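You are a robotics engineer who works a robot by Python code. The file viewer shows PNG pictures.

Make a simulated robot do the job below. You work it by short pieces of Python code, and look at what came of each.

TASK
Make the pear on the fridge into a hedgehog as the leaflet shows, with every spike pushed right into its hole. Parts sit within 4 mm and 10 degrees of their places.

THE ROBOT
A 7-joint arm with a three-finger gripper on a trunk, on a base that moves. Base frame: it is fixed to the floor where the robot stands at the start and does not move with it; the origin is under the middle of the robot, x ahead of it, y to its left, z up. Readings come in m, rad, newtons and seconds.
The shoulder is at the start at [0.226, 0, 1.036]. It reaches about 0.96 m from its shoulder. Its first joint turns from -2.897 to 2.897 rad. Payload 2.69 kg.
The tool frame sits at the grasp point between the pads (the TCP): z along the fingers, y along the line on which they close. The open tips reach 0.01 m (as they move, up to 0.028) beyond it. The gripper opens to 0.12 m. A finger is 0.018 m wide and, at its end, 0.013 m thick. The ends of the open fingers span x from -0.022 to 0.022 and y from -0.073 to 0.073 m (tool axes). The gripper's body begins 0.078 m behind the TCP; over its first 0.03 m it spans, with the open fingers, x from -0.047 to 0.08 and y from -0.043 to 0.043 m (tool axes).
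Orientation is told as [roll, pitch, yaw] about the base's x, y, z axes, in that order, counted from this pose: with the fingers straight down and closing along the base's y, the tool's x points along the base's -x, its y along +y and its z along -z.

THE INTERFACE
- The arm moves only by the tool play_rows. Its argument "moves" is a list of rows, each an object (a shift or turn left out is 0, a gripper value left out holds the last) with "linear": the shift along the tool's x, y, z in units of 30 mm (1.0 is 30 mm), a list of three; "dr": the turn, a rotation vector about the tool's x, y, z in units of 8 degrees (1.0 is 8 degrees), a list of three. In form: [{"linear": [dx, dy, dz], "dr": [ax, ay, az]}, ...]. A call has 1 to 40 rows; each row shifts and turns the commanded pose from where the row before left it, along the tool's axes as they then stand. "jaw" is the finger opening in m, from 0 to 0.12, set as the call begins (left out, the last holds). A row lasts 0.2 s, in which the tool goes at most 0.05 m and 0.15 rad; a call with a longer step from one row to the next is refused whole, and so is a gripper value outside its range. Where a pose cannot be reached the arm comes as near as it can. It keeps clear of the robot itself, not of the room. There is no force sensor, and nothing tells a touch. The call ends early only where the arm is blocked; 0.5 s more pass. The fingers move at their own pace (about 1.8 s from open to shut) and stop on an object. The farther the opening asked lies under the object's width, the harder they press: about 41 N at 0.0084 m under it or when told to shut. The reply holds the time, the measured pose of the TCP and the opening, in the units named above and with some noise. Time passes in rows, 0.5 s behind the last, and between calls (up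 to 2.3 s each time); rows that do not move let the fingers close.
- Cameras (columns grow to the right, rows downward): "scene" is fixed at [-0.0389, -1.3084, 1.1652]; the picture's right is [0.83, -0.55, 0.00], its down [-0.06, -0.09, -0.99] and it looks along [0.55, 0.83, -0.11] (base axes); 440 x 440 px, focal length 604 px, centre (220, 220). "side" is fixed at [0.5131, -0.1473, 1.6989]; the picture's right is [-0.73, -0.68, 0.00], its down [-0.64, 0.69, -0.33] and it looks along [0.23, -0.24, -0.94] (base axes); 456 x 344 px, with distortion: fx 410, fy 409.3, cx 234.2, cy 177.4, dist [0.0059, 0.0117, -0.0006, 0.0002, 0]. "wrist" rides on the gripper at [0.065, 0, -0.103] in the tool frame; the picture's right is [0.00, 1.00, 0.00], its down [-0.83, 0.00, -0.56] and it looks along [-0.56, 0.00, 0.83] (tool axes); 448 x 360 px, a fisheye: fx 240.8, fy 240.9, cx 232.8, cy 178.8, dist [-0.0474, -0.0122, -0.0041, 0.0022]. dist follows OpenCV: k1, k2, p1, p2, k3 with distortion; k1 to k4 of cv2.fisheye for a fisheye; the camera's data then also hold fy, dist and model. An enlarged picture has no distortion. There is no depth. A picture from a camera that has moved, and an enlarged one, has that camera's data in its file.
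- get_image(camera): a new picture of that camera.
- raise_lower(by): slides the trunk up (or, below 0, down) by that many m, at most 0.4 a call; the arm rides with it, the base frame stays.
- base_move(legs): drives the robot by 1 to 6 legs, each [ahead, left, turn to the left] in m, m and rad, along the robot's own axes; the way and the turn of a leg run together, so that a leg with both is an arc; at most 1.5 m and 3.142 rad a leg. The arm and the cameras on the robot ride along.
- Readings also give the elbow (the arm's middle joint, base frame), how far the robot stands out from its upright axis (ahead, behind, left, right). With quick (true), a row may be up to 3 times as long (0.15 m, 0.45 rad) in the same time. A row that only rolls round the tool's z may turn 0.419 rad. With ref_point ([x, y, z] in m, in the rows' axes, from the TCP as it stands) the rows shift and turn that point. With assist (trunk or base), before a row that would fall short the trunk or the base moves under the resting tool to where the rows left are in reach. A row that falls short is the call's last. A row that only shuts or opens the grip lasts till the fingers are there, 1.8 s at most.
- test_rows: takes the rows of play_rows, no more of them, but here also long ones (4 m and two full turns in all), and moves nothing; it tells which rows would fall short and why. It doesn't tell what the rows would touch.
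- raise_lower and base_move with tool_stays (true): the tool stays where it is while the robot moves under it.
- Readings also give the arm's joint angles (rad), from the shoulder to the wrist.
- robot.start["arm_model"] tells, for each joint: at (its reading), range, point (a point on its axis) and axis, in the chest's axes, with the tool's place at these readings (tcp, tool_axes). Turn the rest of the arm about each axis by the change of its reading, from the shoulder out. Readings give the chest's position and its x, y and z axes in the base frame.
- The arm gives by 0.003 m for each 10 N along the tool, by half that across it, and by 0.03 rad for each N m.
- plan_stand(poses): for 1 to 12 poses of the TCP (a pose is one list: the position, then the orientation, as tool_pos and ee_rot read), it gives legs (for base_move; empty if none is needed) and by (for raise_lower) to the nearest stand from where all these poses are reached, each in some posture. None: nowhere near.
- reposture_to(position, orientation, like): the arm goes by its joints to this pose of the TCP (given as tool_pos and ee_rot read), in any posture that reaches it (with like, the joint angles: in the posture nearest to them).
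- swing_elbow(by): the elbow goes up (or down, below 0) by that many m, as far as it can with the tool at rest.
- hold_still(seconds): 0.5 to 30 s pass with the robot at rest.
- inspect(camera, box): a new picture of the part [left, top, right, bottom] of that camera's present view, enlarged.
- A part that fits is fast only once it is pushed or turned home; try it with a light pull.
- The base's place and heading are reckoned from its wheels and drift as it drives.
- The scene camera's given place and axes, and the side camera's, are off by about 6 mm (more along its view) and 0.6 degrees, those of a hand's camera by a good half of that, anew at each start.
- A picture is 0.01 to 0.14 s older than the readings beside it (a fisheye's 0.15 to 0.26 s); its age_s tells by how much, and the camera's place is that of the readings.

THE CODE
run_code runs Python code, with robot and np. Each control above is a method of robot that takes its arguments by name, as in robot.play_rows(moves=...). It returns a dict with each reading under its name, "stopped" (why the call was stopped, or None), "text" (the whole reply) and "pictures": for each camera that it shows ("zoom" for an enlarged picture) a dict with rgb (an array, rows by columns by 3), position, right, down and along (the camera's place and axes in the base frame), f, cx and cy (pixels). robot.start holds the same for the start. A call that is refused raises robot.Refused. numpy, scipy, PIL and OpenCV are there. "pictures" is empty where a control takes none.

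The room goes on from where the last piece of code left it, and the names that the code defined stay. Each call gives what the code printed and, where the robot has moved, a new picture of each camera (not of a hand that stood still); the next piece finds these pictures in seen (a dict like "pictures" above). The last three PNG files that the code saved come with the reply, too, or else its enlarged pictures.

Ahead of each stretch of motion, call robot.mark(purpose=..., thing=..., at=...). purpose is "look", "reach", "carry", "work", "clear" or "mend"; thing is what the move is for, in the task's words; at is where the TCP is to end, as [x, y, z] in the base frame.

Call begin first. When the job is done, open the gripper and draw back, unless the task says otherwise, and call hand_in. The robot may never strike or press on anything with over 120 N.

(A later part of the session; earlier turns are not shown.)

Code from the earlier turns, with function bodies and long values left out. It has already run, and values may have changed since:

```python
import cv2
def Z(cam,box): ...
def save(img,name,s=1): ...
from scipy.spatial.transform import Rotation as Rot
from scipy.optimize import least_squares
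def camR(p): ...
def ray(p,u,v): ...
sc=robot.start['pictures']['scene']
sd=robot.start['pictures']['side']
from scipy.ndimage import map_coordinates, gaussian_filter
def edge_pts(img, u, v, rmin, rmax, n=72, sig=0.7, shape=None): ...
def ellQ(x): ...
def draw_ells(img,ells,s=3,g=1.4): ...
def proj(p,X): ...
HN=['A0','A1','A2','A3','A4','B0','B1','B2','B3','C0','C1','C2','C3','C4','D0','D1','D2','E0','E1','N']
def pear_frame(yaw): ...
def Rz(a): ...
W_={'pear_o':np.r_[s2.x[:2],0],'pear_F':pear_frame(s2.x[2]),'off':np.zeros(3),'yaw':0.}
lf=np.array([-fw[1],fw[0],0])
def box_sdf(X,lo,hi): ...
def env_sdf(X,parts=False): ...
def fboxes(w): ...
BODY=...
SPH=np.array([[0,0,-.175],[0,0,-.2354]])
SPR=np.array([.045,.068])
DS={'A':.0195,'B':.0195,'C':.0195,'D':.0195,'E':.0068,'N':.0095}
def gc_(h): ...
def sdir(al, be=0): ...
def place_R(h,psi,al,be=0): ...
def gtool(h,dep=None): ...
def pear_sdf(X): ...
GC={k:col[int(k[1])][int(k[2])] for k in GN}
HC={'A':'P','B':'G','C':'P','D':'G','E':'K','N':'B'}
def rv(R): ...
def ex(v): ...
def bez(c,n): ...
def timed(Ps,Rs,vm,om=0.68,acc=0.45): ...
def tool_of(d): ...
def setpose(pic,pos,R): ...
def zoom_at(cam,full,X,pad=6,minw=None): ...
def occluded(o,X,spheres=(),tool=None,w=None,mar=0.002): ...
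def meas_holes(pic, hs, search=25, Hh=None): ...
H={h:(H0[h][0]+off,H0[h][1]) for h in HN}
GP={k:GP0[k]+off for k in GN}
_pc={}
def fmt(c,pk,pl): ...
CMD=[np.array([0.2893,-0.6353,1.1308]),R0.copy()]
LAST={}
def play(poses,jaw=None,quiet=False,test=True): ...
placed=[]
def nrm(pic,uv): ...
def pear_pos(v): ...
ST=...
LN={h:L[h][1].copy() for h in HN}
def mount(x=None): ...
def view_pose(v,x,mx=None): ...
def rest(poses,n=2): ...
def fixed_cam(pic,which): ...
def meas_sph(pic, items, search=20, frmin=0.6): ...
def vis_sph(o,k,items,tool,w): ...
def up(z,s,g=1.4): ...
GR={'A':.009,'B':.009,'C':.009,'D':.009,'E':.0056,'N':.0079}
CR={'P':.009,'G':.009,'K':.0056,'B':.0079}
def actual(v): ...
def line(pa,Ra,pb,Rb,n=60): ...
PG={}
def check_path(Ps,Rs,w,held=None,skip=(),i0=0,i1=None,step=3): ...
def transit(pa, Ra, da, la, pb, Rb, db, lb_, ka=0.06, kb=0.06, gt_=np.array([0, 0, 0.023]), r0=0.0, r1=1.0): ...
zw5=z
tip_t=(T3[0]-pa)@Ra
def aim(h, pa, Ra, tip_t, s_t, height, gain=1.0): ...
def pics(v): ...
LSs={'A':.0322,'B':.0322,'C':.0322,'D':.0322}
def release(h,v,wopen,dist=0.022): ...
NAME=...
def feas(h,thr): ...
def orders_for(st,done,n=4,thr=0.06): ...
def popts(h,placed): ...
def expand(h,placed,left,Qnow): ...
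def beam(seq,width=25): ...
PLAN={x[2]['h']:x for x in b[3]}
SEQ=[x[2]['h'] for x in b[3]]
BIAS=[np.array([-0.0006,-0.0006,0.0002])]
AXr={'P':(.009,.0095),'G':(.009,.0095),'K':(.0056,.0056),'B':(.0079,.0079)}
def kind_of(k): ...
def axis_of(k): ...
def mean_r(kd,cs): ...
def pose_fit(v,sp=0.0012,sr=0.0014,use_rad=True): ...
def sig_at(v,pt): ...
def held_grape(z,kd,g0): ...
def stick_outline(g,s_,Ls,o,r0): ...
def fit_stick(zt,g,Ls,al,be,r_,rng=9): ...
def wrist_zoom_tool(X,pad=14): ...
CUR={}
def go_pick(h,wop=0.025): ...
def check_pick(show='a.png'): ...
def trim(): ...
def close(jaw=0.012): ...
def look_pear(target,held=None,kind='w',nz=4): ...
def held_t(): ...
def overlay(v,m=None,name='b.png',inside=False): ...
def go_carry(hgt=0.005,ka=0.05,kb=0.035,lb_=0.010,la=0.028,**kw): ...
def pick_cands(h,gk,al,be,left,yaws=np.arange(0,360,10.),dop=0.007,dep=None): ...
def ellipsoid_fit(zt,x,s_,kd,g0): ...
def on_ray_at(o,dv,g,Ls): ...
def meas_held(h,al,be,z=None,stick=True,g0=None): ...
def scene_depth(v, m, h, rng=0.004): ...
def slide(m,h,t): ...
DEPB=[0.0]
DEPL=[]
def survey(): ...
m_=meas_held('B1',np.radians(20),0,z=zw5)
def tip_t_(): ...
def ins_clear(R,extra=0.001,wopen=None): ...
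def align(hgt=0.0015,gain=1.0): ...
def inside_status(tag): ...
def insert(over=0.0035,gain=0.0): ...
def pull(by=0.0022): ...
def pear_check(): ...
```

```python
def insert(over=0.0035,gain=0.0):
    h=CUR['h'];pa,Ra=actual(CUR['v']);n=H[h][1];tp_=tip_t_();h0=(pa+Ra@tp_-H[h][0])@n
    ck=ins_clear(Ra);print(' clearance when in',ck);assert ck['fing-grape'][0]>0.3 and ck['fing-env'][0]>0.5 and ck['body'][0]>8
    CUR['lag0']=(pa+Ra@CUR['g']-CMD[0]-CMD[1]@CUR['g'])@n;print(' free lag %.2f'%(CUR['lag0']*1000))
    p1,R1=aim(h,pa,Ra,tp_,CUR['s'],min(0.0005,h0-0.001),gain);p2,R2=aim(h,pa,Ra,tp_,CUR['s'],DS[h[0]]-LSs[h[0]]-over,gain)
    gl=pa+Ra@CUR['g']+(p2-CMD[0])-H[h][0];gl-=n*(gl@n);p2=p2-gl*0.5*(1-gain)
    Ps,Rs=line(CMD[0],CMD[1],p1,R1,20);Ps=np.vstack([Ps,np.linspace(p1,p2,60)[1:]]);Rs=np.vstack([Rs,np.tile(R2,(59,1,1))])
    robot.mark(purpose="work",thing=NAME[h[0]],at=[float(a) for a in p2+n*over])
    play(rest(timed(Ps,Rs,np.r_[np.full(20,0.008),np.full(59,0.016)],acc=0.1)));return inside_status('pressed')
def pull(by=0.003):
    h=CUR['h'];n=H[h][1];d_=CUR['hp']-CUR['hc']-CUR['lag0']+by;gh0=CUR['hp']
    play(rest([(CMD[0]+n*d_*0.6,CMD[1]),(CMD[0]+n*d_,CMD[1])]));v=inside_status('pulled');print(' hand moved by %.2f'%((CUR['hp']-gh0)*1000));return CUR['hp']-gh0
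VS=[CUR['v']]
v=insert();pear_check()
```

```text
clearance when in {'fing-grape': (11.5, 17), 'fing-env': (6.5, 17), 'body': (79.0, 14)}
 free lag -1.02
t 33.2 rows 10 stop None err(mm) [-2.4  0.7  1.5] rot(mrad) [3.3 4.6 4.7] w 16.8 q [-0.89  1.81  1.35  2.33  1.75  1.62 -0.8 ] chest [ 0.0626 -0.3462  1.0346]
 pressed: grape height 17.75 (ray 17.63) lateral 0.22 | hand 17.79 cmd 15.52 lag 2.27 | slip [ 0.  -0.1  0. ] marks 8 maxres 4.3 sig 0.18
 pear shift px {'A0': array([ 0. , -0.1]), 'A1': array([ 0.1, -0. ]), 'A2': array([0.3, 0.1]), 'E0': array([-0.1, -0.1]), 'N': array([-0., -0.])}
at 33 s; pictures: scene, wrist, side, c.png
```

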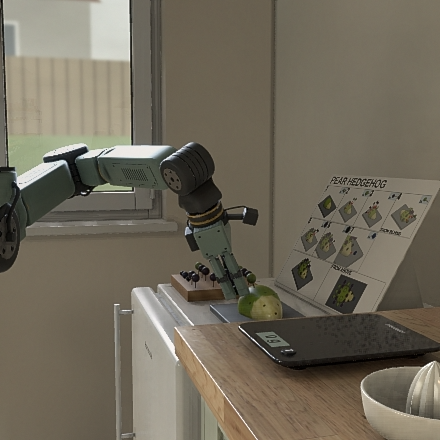

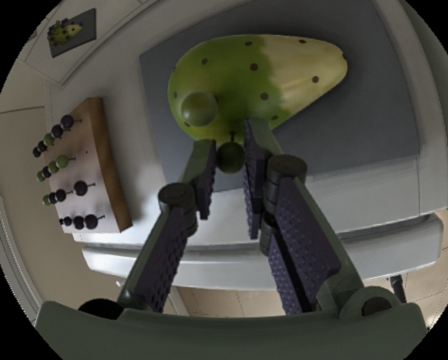

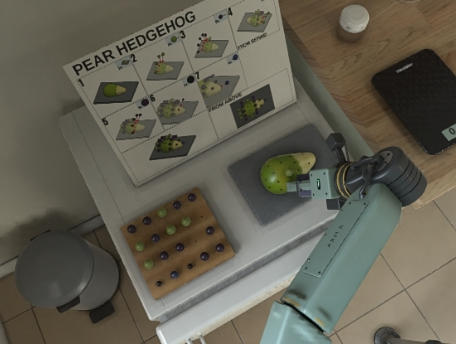

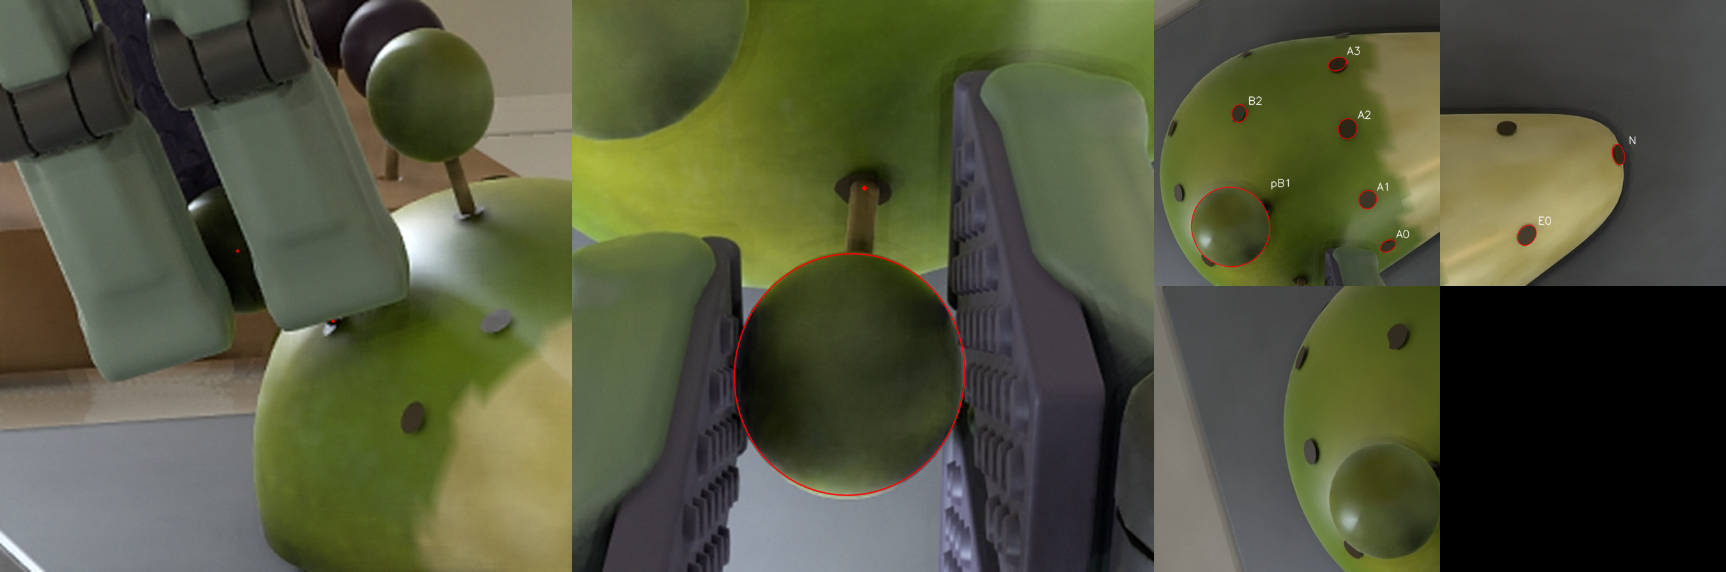

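```python
def pull(extra=0.):
    h=CUR['h'];n=H[h][1];tgt=min(CUR['lag0']-0.0015,BIAS[0]@n-0.0023)-extra;d_=CUR['hp']-CUR['hc']-tgt;gh0=CUR['hp']
    play(rest([(CMD[0]+n*d_*0.6,CMD[1]),(CMD[0]+n*d_,CMD[1])]));v=inside_status('pulled');print(' hand moved by %.2f'%((CUR['hp']-gh0)*1000));return CUR['hp']-gh0
PRAY={}
def update_PG():
    for h in placed:
        A=np.eye(3)/0.0008**2;b=A@gc_(h);n_=0
        for o,dv,s_ in PRAY.get(h,[]): M=(np.eye(3)-np.outer(dv,dv))/s_**2;A=A+M;b=b+M@o;n_+=1
        PG[h]=np.linalg.solve(A,b)
def note_rays(v):
    p,R=view_pose(v,v['x']);s_=max(0.00012,sig_at(v,np.array([0,0,0.03]))/1000)
    for k,u,_ in v['obs']:
        if k[0]=='p': dv=R@np.r_[u,1];PRAY.setdefault(k[1:],[]).append((p,dv/np.linalg.norm(dv),s_*2))
def fixed_rays(hs):
    pa,Ra=tool_of(LAST['d']);items={k:(PG.get(k,gc_(k)),GR[k[0]]*1.012) for k in placed}
    for cam,full in (('scene',sc),('side',sd)):
        fc=fixed_cam(full,cam);o=fc['position']
        for h in hs:
            c=items[h][0]
            if vis_sph(c+(o-c)*0.2,h,items,(pa,Ra),LAST['d']['gripper_width'])<0.7 or pear_sdf(c+(o-c)*np.linspace(0,0.12,40)[:,None]).min()<0.005: continue
            z=zoom_at(cam,fc,c[None],minw=74);zc=fixed_cam(z,cam);E=meas_sph(zc,{h:items[h]},search=4,frmin=0.65)
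            if E: PRAY.setdefault(h,[]).append((*ray(zc,*E[h][:2]),0.00012))
def finish(wopen=0.025):
    h=CUR['h'];v=CUR['v'];pa,Ra=actual(v);mp,_=mount();o=pa+Ra@mp;dv=CUR['gw']-o;PRAY[h]=[(o,dv/np.linalg.norm(dv),0.0002)];note_rays(v)
    placed.append(h);release(h,v,wopen);fixed_rays([h]);update_PG();n=H[h][1];e=PG[h]-H[h][0]
    print(' placed',h,'height %.2f lateral %.2f rays %d'%(e@n*1000,np.linalg.norm(e-n*(e@n))*1000,len(PRAY[h])))
mv=pull()
if mv<0.0006 and CUR['gh']<0.0187:
    note_rays(VS[0]);finish();fixed_rays(['B1']);update_PG();print({h:np.round((PG[h]-gc_(h))*1000,2) for h in placed})
    b=beam(SEQ[1:],14)
    for x in b[3]: print(fmt(*x))
    PLAN.update({x[2]['h']:x for x in b[3]})
```

```text
t 34.1 rows 4 stop None err(mm) [-0.3 -1.9 -1.9] rot(mrad) [-0.6  0.1  1.7] w 16.8 q [-0.9   1.82  1.34  2.33  1.75  1.62 -0.8 ] chest [ 0.0635 -0.3464  1.0344]
 pulled: grape height 18.70 (ray 18.70) lateral 0.12 | hand 18.70 cmd 20.31 lag -1.61 | slip [ 0.1 -0.1 -0. ] marks 8 maxres 3.8 sig 0.15
 hand moved by 0.91
at 34 s; pictures: scene, wrist, side, c.png
```

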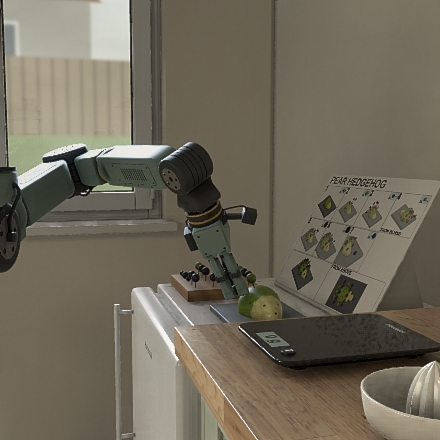

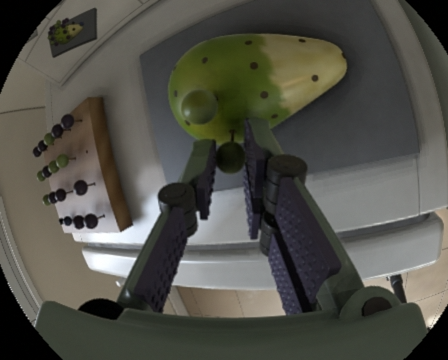

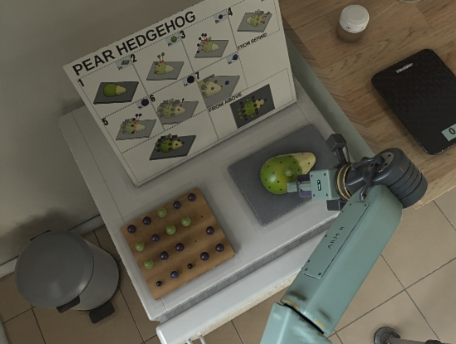

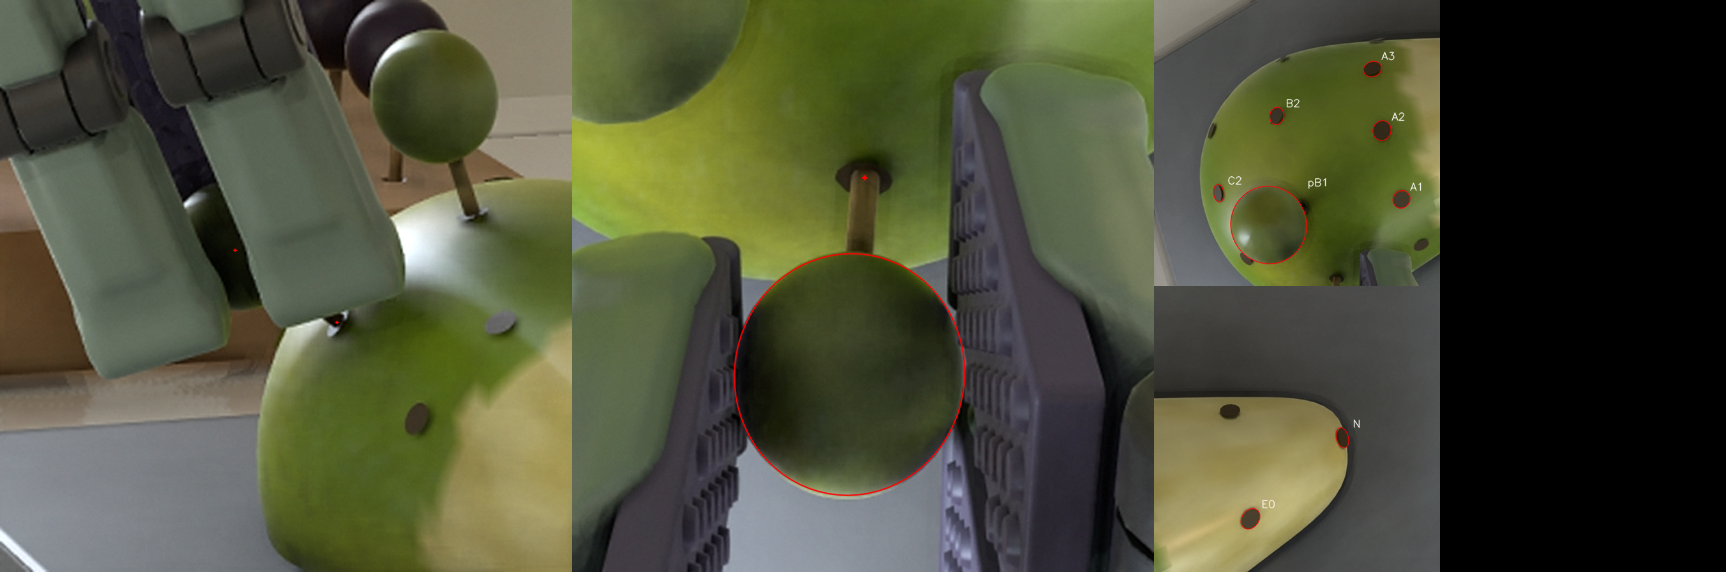

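```python
def insert(lag=0.0054,gain=0.0):
    h=CUR['h'];pa,Ra=actual(CUR['v']);n=H[h][1];tp_=tip_t_();h0=(pa+Ra@tp_-H[h][0])@n
    ck=ins_clear(Ra);print(' clearance when in',ck);assert ck['fing-grape'][0]>0.3 and ck['fing-env'][0]>0.5 and ck['body'][0]>8
    CUR['lag0']=(pa+Ra@CUR['g']-CMD[0]-CMD[1]@CUR['g'])@n;print(' free lag %.2f'%(CUR['lag0']*1000))
    over=lag-CUR['lag0']+0.0002
    p1,R1=aim(h,pa,Ra,tp_,CUR['s'],min(0.0005,h0-0.001),gain);p2,R2=aim(h,pa,Ra,tp_,CUR['s'],DS[h[0]]-LSs[h[0]]-over,gain)
    gl=pa+Ra@CUR['g']+(p2-CMD[0])-H[h][0];gl-=n*(gl@n);p2=p2-gl*0.5*(1-gain)
    Ps,Rs=line(CMD[0],CMD[1],p1,R1,20);Ps=np.vstack([Ps,np.linspace(p1,p2,60)[1:]]);Rs=np.vstack([Rs,np.tile(R2,(59,1,1))])
    robot.mark(purpose="work",thing=NAME[h[0]],at=[float(a) for a in p2+n*over])
    play(rest(timed(Ps,Rs,np.r_[np.full(20,0.008),np.full(59,0.018)],acc=0.1)));return inside_status('pressed')
def lift_clear():
    h=CUR['h'];n=H[h][1];d_=LSs[h[0]]+0.0025-CUR['gh']
    robot.mark(purpose="work",thing=NAME[h[0]],at=[float(a) for a in CMD[0]+n*d_])
    Ps,Rs=line(CMD[0],CMD[1],CMD[0]+n*d_,CMD[1],40);play(rest(timed(Ps,Rs,0.03,acc=0.15)));return survey()
e=lift_clear()
if np.linalg.norm(e-H['B0'][1]*(e@H['B0'][1]))<0.0013:
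    v=insert();pear_check()
```

```text
t 35.4 rows 6 stop None err(mm) [-0.4 -3.4 -0.4] rot(mrad) [-1.4  2.1  3.1] w 16.8 q [-0.92  1.83  1.3   2.36  1.71  1.64 -0.81] chest [ 0.0632 -0.3464  1.0345]
 wrist g [-1.25  0.37 24.02] fit 0.055 n 122 | scene slide 0.5 vis 16 q 2.09
 held g [-1.44  0.37 24.38] al,be [29.8  3.7] | marks 10 of 12 maxres 7.8 sig 0.14
 tip height 3.51 lateral(tool) [-0.28  0.83  0.1 ] |0.88| angle 1.8 act-cmd [-0.08 -1.52  0.03]
 clearance when in {'fing-grape': (11.5, 17), 'fing-env': (7.0, 17), 'body': (79.0, 16)}
 free lag -0.32
t 37.7 rows 11 stop None err(mm) [-4.3 -1.1  3.3] rot(mrad) [ 1.6 11.4  3.9] w 16.8 q [-0.89  1.82  1.35  2.32  1.74  1.62 -0.79] chest [ 0.0627 -0.3447  1.0348]
 pressed: grape height 17.60 (ray 17.18) lateral 0.77 | hand 17.32 cmd 12.38 lag 4.93 | slip [ 0.2 -0.  -0.4] marks 7 maxres 3.8 sig 0.14
 pear shift px {'A0': array([ 0.1, -0.1]), 'A1': array([ 0.1, -0.1]), 'A2': array([0.3, 0.1]), 'E0': array([-0.1, -0.1]), 'N': array([-0. , -0.1])}
at 38 s; pictures: scene, wrist, side, b.png, c.png
```

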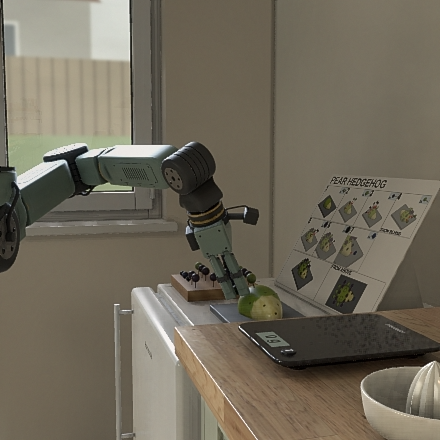

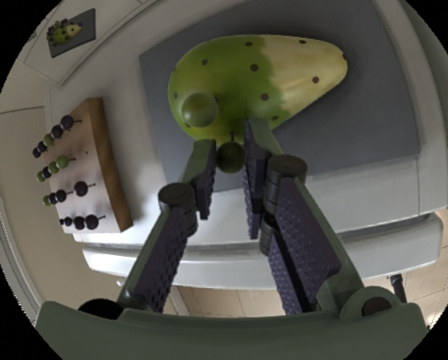

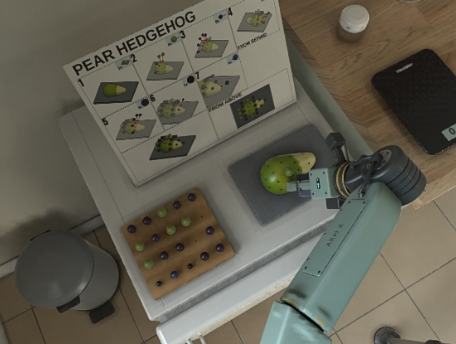

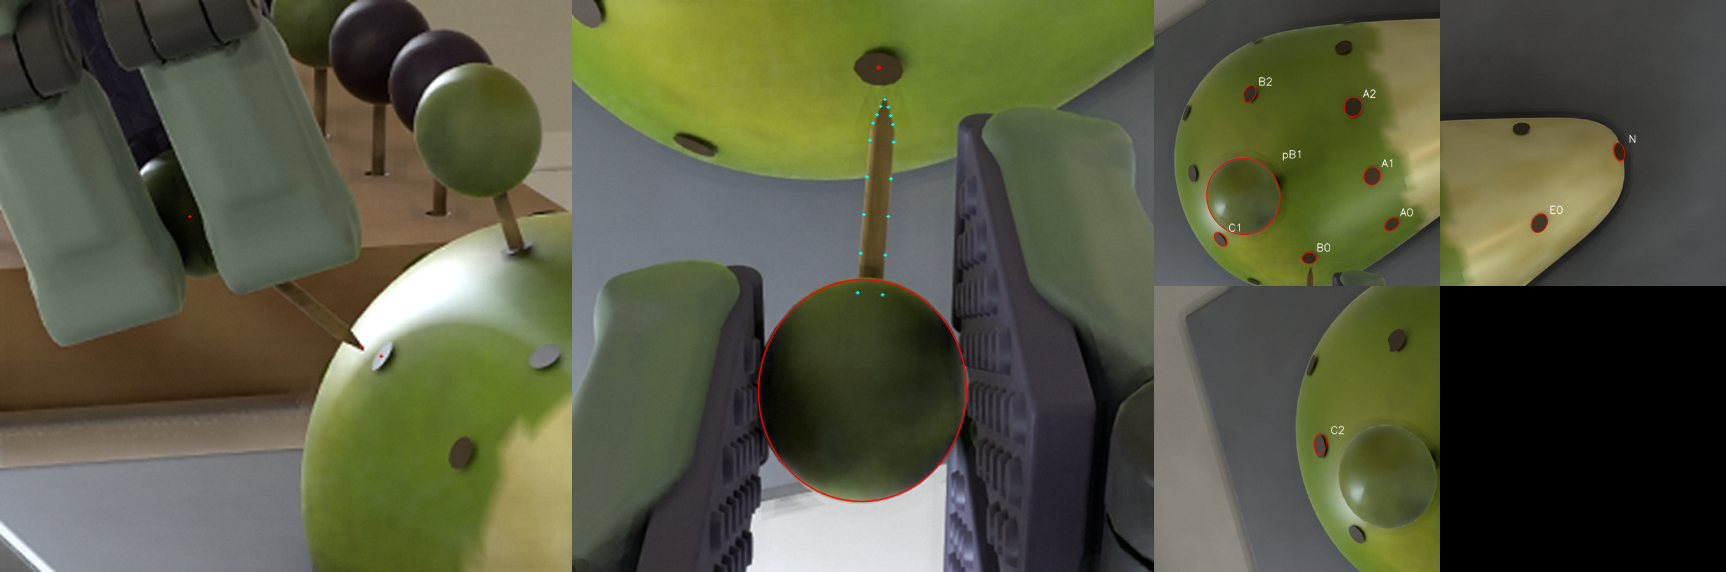

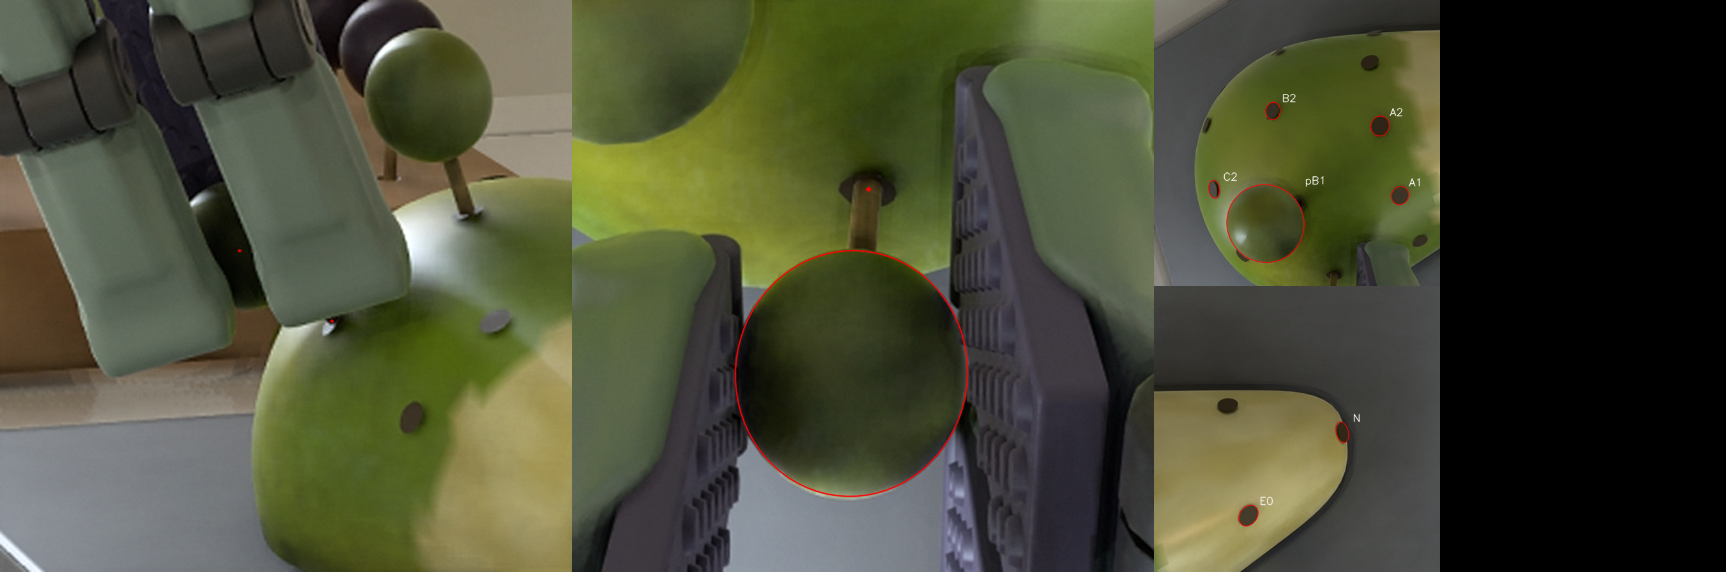

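```python
mv=pull()
```

```text
t 38.6 rows 4 stop None err(mm) [ 0.5 -2.7 -1. ] rot(mrad) [-3.5  2.6  2.5] w 16.8 q [-0.9   1.82  1.35  2.33  1.75  1.62 -0.8 ] chest [ 0.0627 -0.3473  1.0355]
 pulled: grape height 17.48 (ray 17.27) lateral 0.36 | hand 17.12 cmd 19.22 lag -2.10 | slip [ 0.3 -0.  -0.6] marks 8 maxres 3.1 sig 0.19
 hand moved by -0.20
at 39 s; pictures: scene, wrist, side, c.png
```

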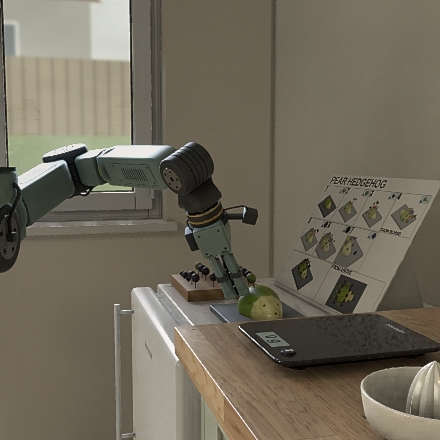

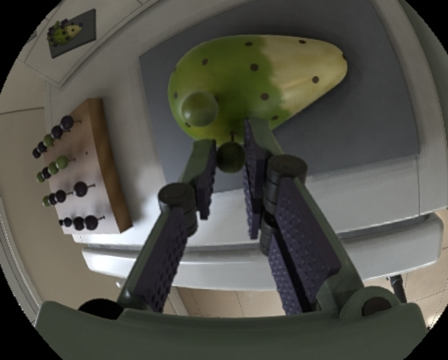

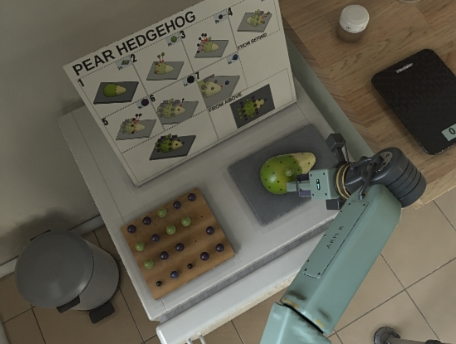

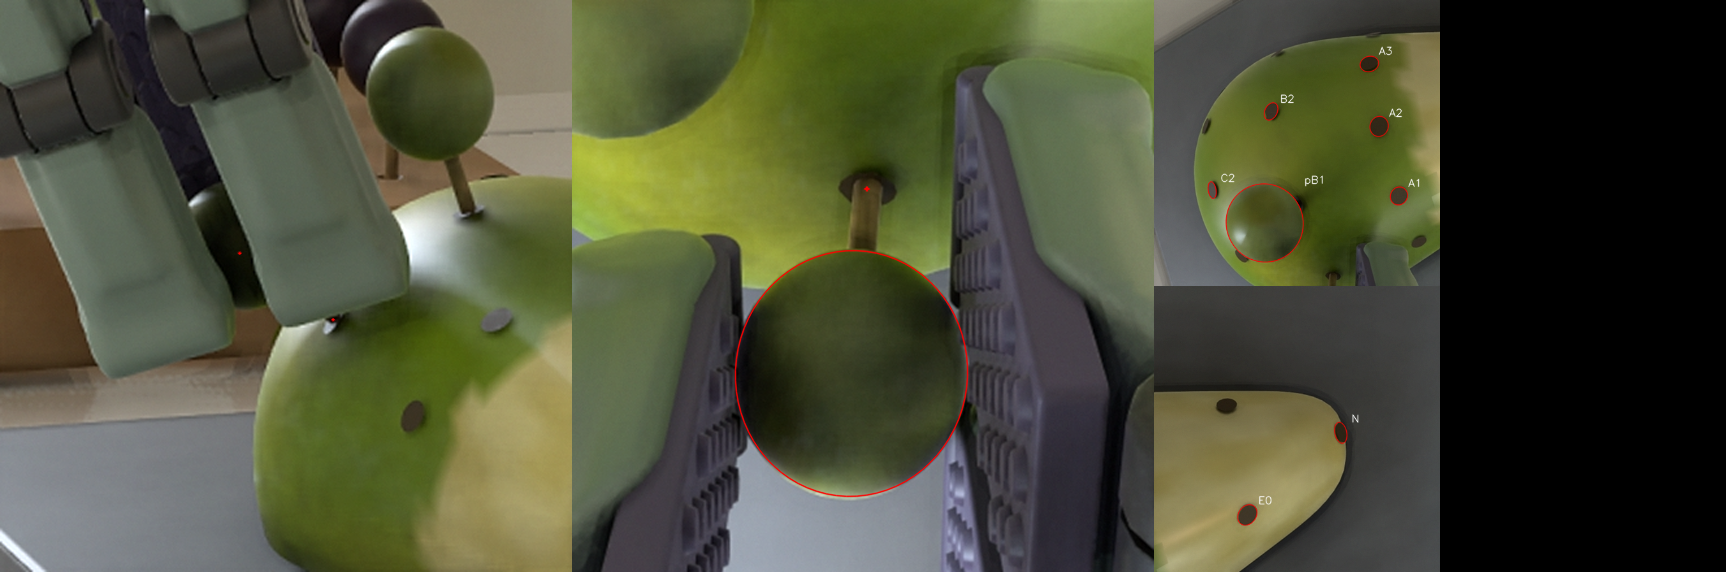

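```python
hp0=CUR['hp'];n=H['B0'][1];play(rest([(CMD[0]+n*0.0008,CMD[1])]));v=inside_status('pulled');print((CUR['hp']-hp0)*1000)
```

```text
t 39.3 rows 3 stop None err(mm) [ 1.8 -1.7 -1.8] rot(mrad) [-2.2  5.5  0.2] w 16.8 q [-0.9   1.82  1.34  2.33  1.74  1.62 -0.79] chest [ 0.0628 -0.3473  1.0355]
 pulled: grape height 18.26 (ray 17.76) lateral 0.97 | hand 17.92 cmd 20.02 lag -2.10 | slip [ 0.3 -0.  -0.6] marks 8 maxres 4.6 sig 0.18
0.8041499597686262
at 39 s; pictures: scene, wrist, side, c.png
```

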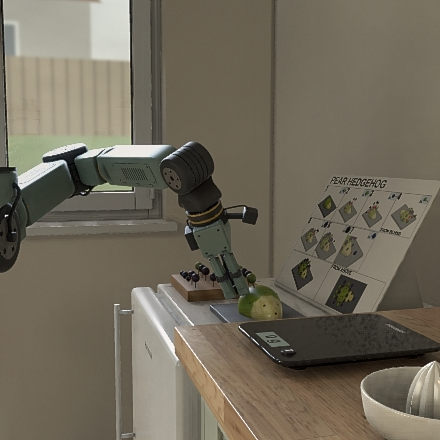

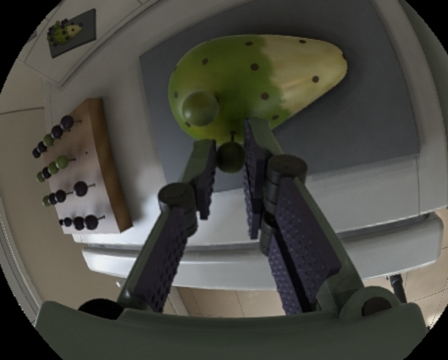

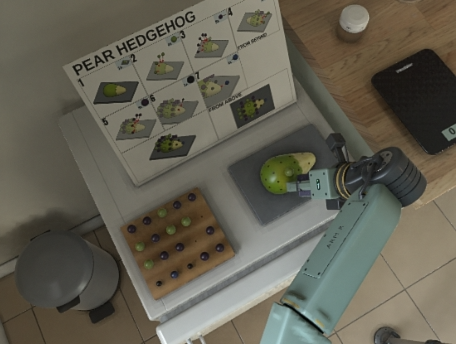

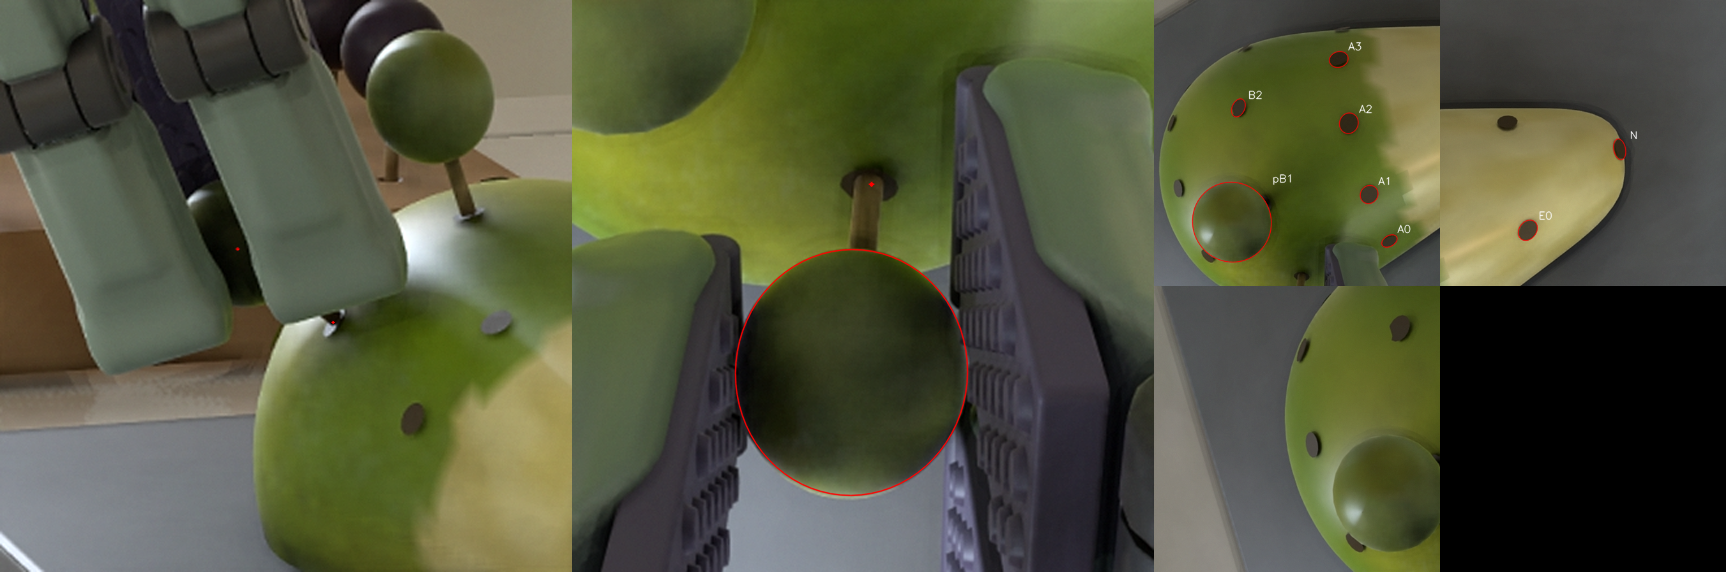

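```python
note_rays(VS[0]);note_rays(CUR['v']);fixed_rays(['B1']);update_PG();print((PG['B1']-gc_('B1'))*1000)
n=H['B0'][1];robot.mark(purpose="work",thing=NAME['B'],at=[float(a) for a in CMD[0]+n*0.016])
inside_status('now');print('   raylag %.2f'%((CUR['ghr']-CUR['hc'])*1000))
for st_ in (0.0015,0.0035,0.006):
    k=max(1,int(round(st_/0.003)));play(rest([(CMD[0]+n*st_*(i+1)/k,CMD[1]) for i in range(k)]));inside_status('out');print('   raylag %.2f'%((CUR['ghr']-CUR['hc'])*1000))
play(rest([(CMD[0]+n*0.0025,CMD[1]),(CMD[0]+n*0.005,CMD[1])]));inside_status('out');print('   raylag %.2f'%((CUR['ghr']-CUR['hc'])*1000));e=survey()
```

```text
[ 0.2543  0.5119 -0.1205]
 now: grape height 18.30 (ray 17.80) lateral 0.93 | hand 17.94 cmd 20.02 lag -2.08 | slip [ 0.3 -0.  -0.6] marks 8 maxres 2.0 sig 0.18
   raylag -2.22
t 40.0 rows 3 stop None err(mm) [ 1.3 -1.6 -1.7] rot(mrad) [-4.9  2.5 -0.9] w 16.8 q [-0.9   1.82  1.34  2.33  1.74  1.62 -0.8 ] chest [ 0.063  -0.3473  1.0355]
 out: grape height 19.10 (ray 18.65) lateral 1.20 | hand 18.95 cmd 21.52 lag -2.57 | slip [ 0.5 -0.  -0.5] marks 8 maxres 2.0 sig 0.18
   raylag -2.87
t 40.7 rows 3 stop None err(mm) [ 0.9 -1.7 -3.3] rot(mrad) [-1.6  7.6  1.9] w 16.9 q [-0.91  1.82  1.34  2.34  1.74  1.62 -0.8 ] chest [ 0.063  -0.3473  1.0354]
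 out: grape height 19.06 (ray 18.51) lateral 1.37 | hand 18.99 cmd 25.02 lag -6.03 | slip [ 0.5  0.  -0.4] marks 10 maxres 3.0 sig 0.16
   raylag -6.51
t 41.6 rows 4 stop None err(mm) [ 0.9 -1.2 -3. ] rot(mrad) [-3.7  6.7  1.5] w 16.9 q [-0.92  1.82  1.32  2.35  1.72  1.63 -0.8 ] chest [ 0.063  -0.3473  1.0355]
Traceback (most recent call last):
  File "code57", line 6, in <module>
    k=max(1,int(round(st_/0.003)));play(rest([(CMD[0]+n*st_*(i+1)/k,CMD[1]) for i in range(k)]));inside_status('out');print('   raylag %.2f'%((CUR['ghr']-CUR['hc'])*1000))
                                                                                                 ~~~~~~~~~~~~~^^^^^^^
  File "code51", line 18, in inside_status
    print(' %s: grape height %.2f (ray %.2f) lateral %.2f | hand %.2f cmd %.2f lag %.2f | slip %s marks %d maxres %.1f sig %.2f'%(tag,e@n*1000,t[1]*1000,np.linalg.norm(e-n*(e@n))*1000,hp*1000,hc*1000,(hp-hc)*1000,np.round((m['g']-CUR['g'])*1000,1),len(v['obs']),np.abs(v['res']).max(),sig_at(v,m['g'])))
                                                                                                                                                                                                                                                                      ~~~~~~~~~~~~~~~~~~~~^^
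ValueError: zero-size array to reduction operation maximum which has no identity
at 42 s; pictures: scene, wrist, side, c.png
```

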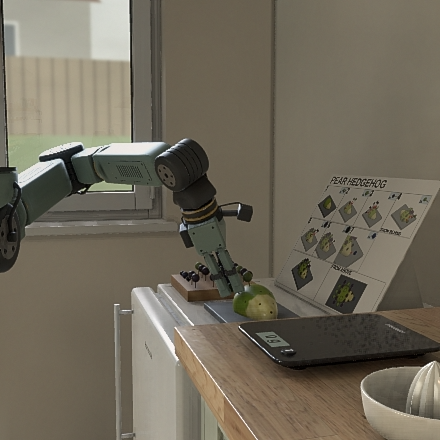

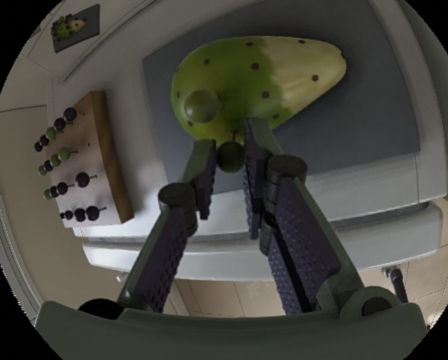

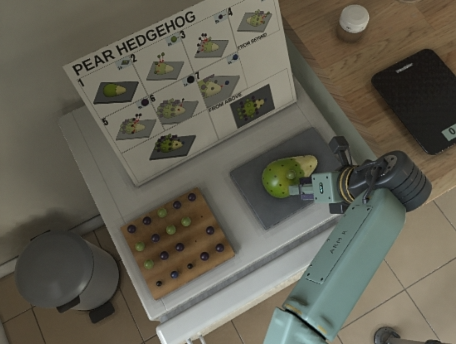

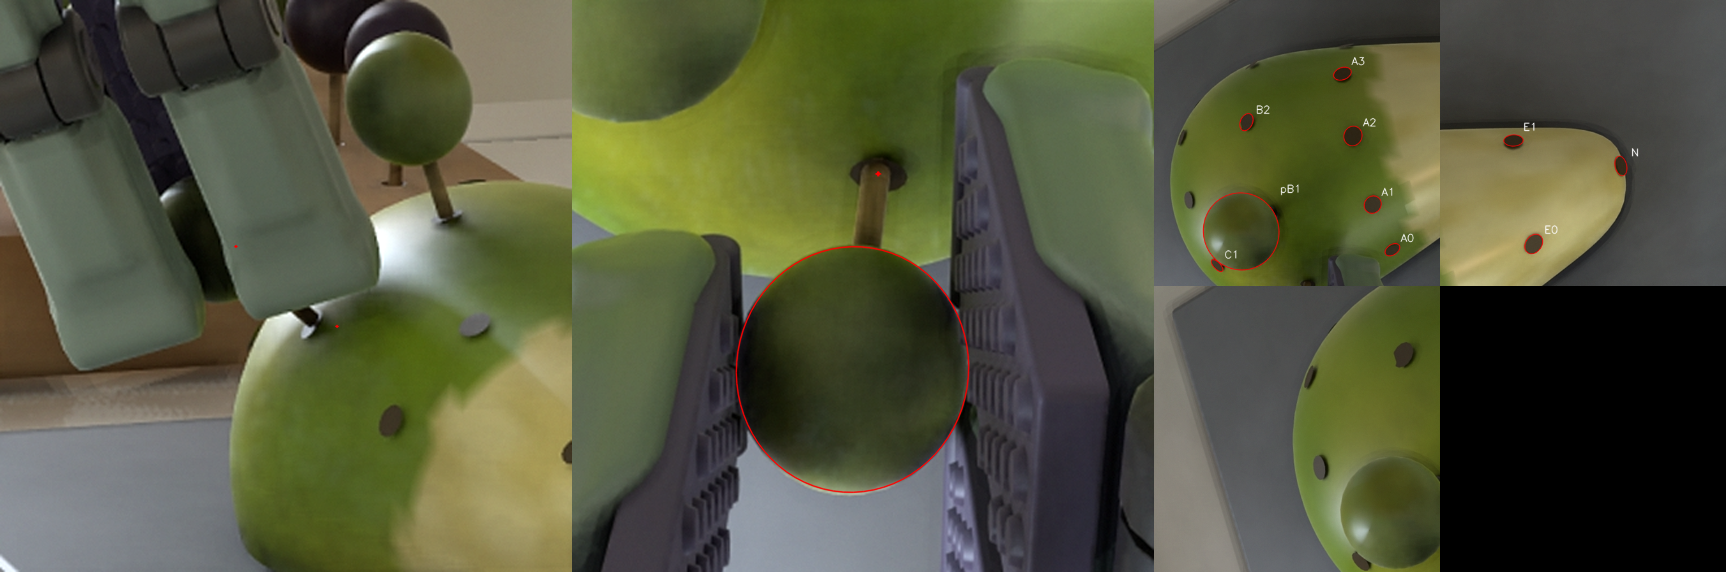

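```python
def move_pear(dx,dy,dyaw):
    # rigid planar shift of the pear model with all that is stuck in it
    o=np.r_[ST['pear'][:2],0];Rr=Rz(dyaw);t=np.array([dx,dy,0]);f=lambda X:o+t+Rr@(X-o)
    for h in PG: PG[h]=f(PG[h])
    for h in PRAY: PRAY[h]=[(f(a),Rr@b,s_) for a,b,s_ in PRAY[h]]
    ST['pear']=ST['pear'].copy();ST['pear'][:3]+=[dx,dy,dyaw]
    global H
    X=pear_pos(ST['pear']);F=pear_frame(ST['pear'][2]);H={h:(X[i],F@LN[h]) for i,h in enumerate(HN)}
    W_['pear_o']=np.r_[ST['pear'][:2],W_['off'][2]];W_['pear_F']=F
def locate_pear(search=8,show=None,six=False):
    ob=[];ims=[];pa,Ra=tool_of(LAST['d']);w=LAST['d']['gripper_width'];items={k:(PG.get(k,gc_(k)),GR[k[0]]*1.012) for k in placed};sph=list(items.values())
    if CUR.get('h') and CUR['h'] not in placed and w<0.02: sph=sph+[(pa+Ra@CUR['g'],GR[CUR['h'][0]])]
    for cam,full in (('scene',sc),('side',sd)):
        fc=fixed_cam(full,cam);o=fc['position'];z=zoom_at(cam,fc,np.array([H[k][0] for k in HN]),pad=10,minw=74);zc=fixed_cam(z,cam)
        hs=[k for k in HN if k not in placed and not occluded(H[k][0]+(o-H[k][0])*0.2,H[k][0]+H[k][1]*0.0005,sph,(pa,Ra),w)]
        E=meas_holes(zc,hs,search=search);ob+=[(zc,H[k][0],x[:2],0.25,cam+k) for k,x in E.items()]
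        E2=meas_sph(zc,{k:it for k,it in items.items() if vis_sph(it[0]+(o-it[0])*0.2,k,items,(pa,Ra),w)>0.7 and pear_sdf(it[0]+(o-it[0])*np.linspace(0,0.12,40)[:,None]).min()>0.005},search=search,frmin=0.65) if items else {}
        ob+=[(zc,items[k][0],x[:2],0.8,cam+'p'+k) for k,x in E2.items()];ims.append(cv2.resize(draw_ells(z['rgb'],{**E,**{'p'+k:x for k,x in E2.items()}},s=2),None,fx=880/2/len(z['rgb']),fy=880/2/len(z['rgb']))[:879])
    o=np.r_[ST['pear'][:2],0.89]
    def f(x):
        x=x if six else np.array([x[0],x[1],0,0,0,x[2]]);Rr=ex(x[3:])
        return np.r_[np.concatenate([(proj(p,o+x[:3]+Rr@(X-o))[0]-u)/s_ for p,X,u,s_,_ in ob]),x[:3]/0.01,x[3:]/0.1]
    if show: save(np.hstack(ims),show)
    if not ob: print(' pear not seen');return None
    s=least_squares(f,np.zeros(6 if six else 3),x_scale=0.001,loss='soft_l1');sg=np.sqrt(np.diag(np.linalg.inv(s.jac.T@s.jac)))
    print(' pear shift',np.round(s.x*1000,2),'+-',np.round(sg*1000,2),'n',len(ob),'side',sum(o_[4][:4]=='side' for o_ in ob),'maxres %.1f'%np.abs(s.fun[:-6]).max());return s.x,sg
move_pear(-0.008,0.002,0);x,_=locate_pear(search=30,show='a.png');move_pear(*x);x,_=locate_pear(search=8);move_pear(*x);x6,_=locate_pear(search=5,six=True,show='a.png')
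print(ST['pear'][:3]);inside_status('now')
```

```text
pear shift [ 0.12  1.52 12.61] +- [0.08 0.07 1.71] n 22 side 15 maxres 43.3
 pear shift [ 0.05 -0.05  0.73] +- [0.08 0.07 1.71] n 21 side 15 maxres 43.6
 pear shift [-0.72  0.7   2.24  9.96 34.47  4.01] +- [0.04 0.05 0.11 1.4  2.07 0.76] n 22 side 15 maxres 4.6
[ 0.6473 -0.4096 -1.8708]
 now: grape height 19.77 (ray 18.64) lateral 2.34 | hand 19.97 cmd 24.49 lag -4.53 | slip [ 0.5  0.  -0.1] marks 9 maxres 4.9 sig 0.19
at 42 s; pictures: c.png
```

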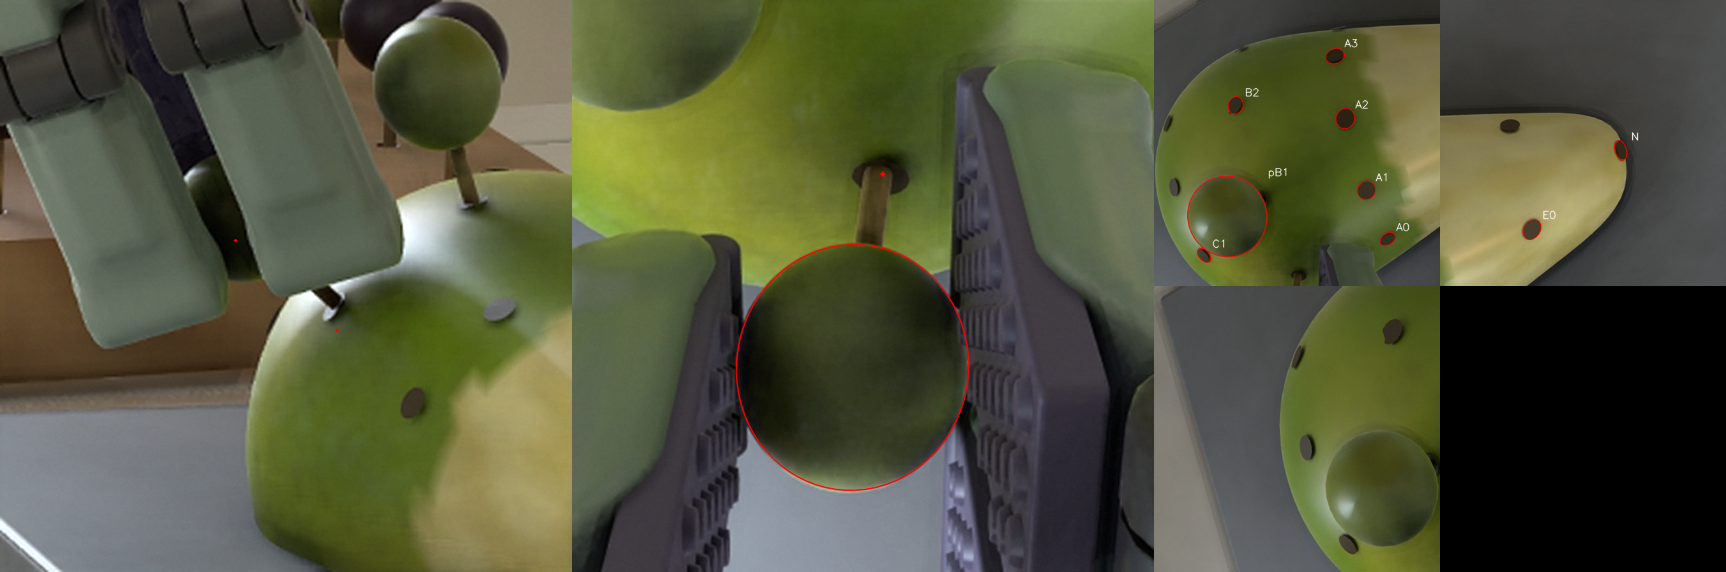

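```python
n0=pear_frame(-1.8841)@LN['B0'];tg=CMD[0]-n0*0.013;hz=np.r_[(tg-CMD[0])[:2],0]
robot.mark(purpose="mend",thing="pear on its board",at=[float(a) for a in tg])
Ps=bez([CMD[0],CMD[0]+hz*0.9+[0,0,-0.001],tg],40);play(rest(timed(Ps,np.tile(CMD[1],(40,1,1)),0.014,acc=0.05)))
move_pear(0.005,-0.002,-0.008);x,_=locate_pear(search=30);move_pear(*x);x,_=locate_pear(search=6);move_pear(*x);x6,_=locate_pear(search=5,six=True,show='a.png')
print(ST['pear'][:3]);v=inside_status('now')
```

```text
t 43.5 rows 9 stop None err(mm) [-0.6  1.2  1.6] rot(mrad) [ 2.8 -0.3  6.7] w 16.9 q [-0.9   1.82  1.35  2.33  1.75  1.62 -0.8 ] chest [ 0.0623 -0.347   1.0357]
 pear shift [  3.84  -0.41 -18.41] +- [0.03 0.03 0.61] n 21 side 15 maxres 1.1
 pear shift [ 0.   -0.02 -0.32] +- [0.04 0.03 0.62] n 21 side 15 maxres 0.9
 pear shift [-0.02  0.01  0.05  0.48  0.35  0.17] +- [0.04 0.05 0.11 1.4  2.12 0.76] n 21 side 15 maxres 1.0
[ 0.6562 -0.4121 -1.8975]
 now: grape height 19.14 (ray 18.64) lateral 1.06 | hand 19.30 cmd 18.20 lag 1.11 | slip [ 0.4 -0.  -0.1] marks 9 maxres 7.2 sig 0.17
at 44 s; pictures: scene, wrist, side, c.png
```

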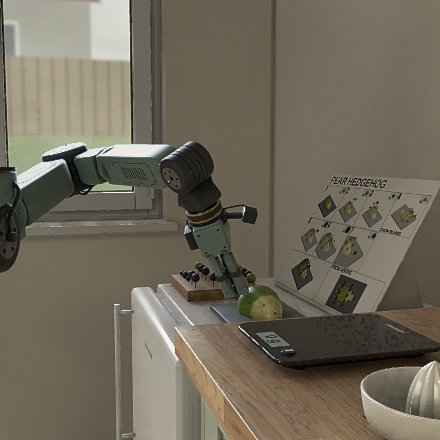

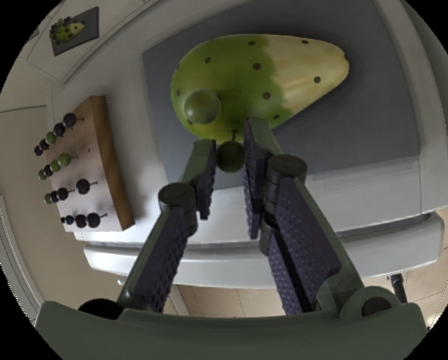

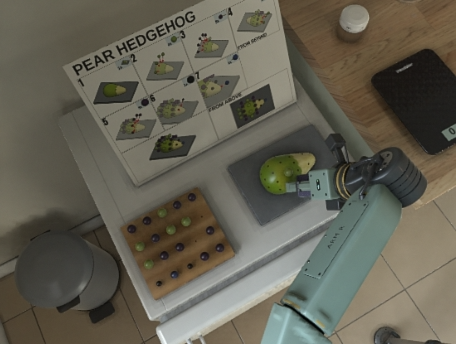

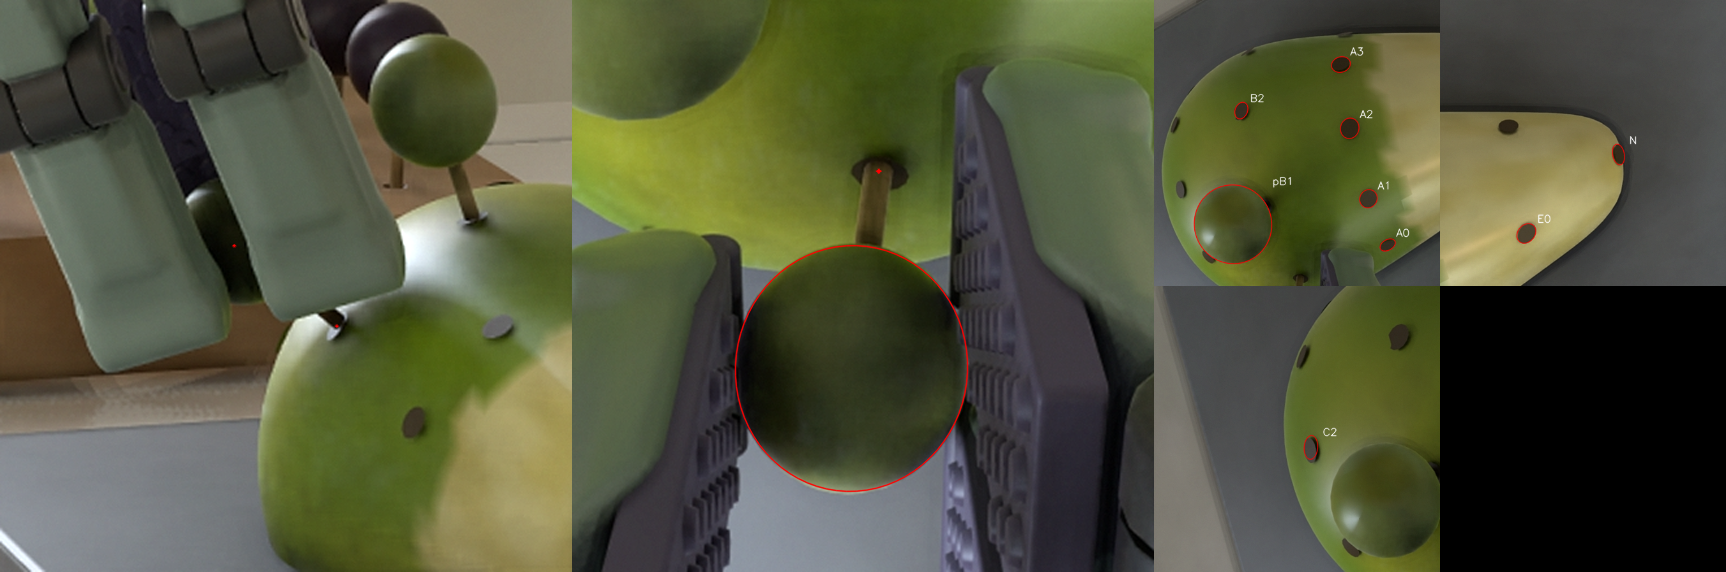

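```python
def spike_now(h,g0):
    # free-standing spike: ray from the hand camera and the scene camera
    m=meas_held(h,np.radians(30),0.08,stick=False,g0=g0,z=wrist_zoom_tool(np.array([g0-[0.011,0,0.004],g0+CUR['s']*0.03]),pad=8));return m
zA=Z("scene",[228,275,268,315]);gA=CUR['gw'].copy();pA,RA=actual(CUR['v'])
robot.mark(purpose="mend",thing=NAME['B'],at=[float(a) for a in CMD[0]])
play([(CMD[0],CMD[1])]*2,jaw=0.021)
v=inside_status('open');pB,RB=actual(v);print('hand moved',(pB+RB@CUR['g']-pA-RA@CUR['g'])*1000,'along n',(pB+RB@CUR['g']-pA-RA@CUR['g'])@H['B0'][1]*1000,'grape moved',(CUR['gw']-gA)*1000)
zB=Z("scene",[228,275,268,315]);save(np.hstack([up(zA,1.9),up(zB,1.9)]),'a.png')
```

```text
t 44.3 rows 2 stop None err(mm) [ 0.9 -0.8  0.3] rot(mrad) [ 4.9  0.6 -2. ] w 21.0 q [-0.89  1.82  1.35  2.33  1.75  1.62 -0.79] chest [ 0.0625 -0.3472  1.0356]
 open: grape height 20.14 (ray 19.92) lateral 0.57 | hand 17.94 cmd 18.20 lag -0.26 | slip [-2.1 -0.6 -1.2] marks 8 maxres 2.0 sig 0.16
hand moved [ 1.0986 -1.4268 -0.2165] along n -1.3655206008633054 grape moved [-0.9974  0.4671  0.1938]
at 44 s; pictures: scene, wrist, side, c.png, a.png
```

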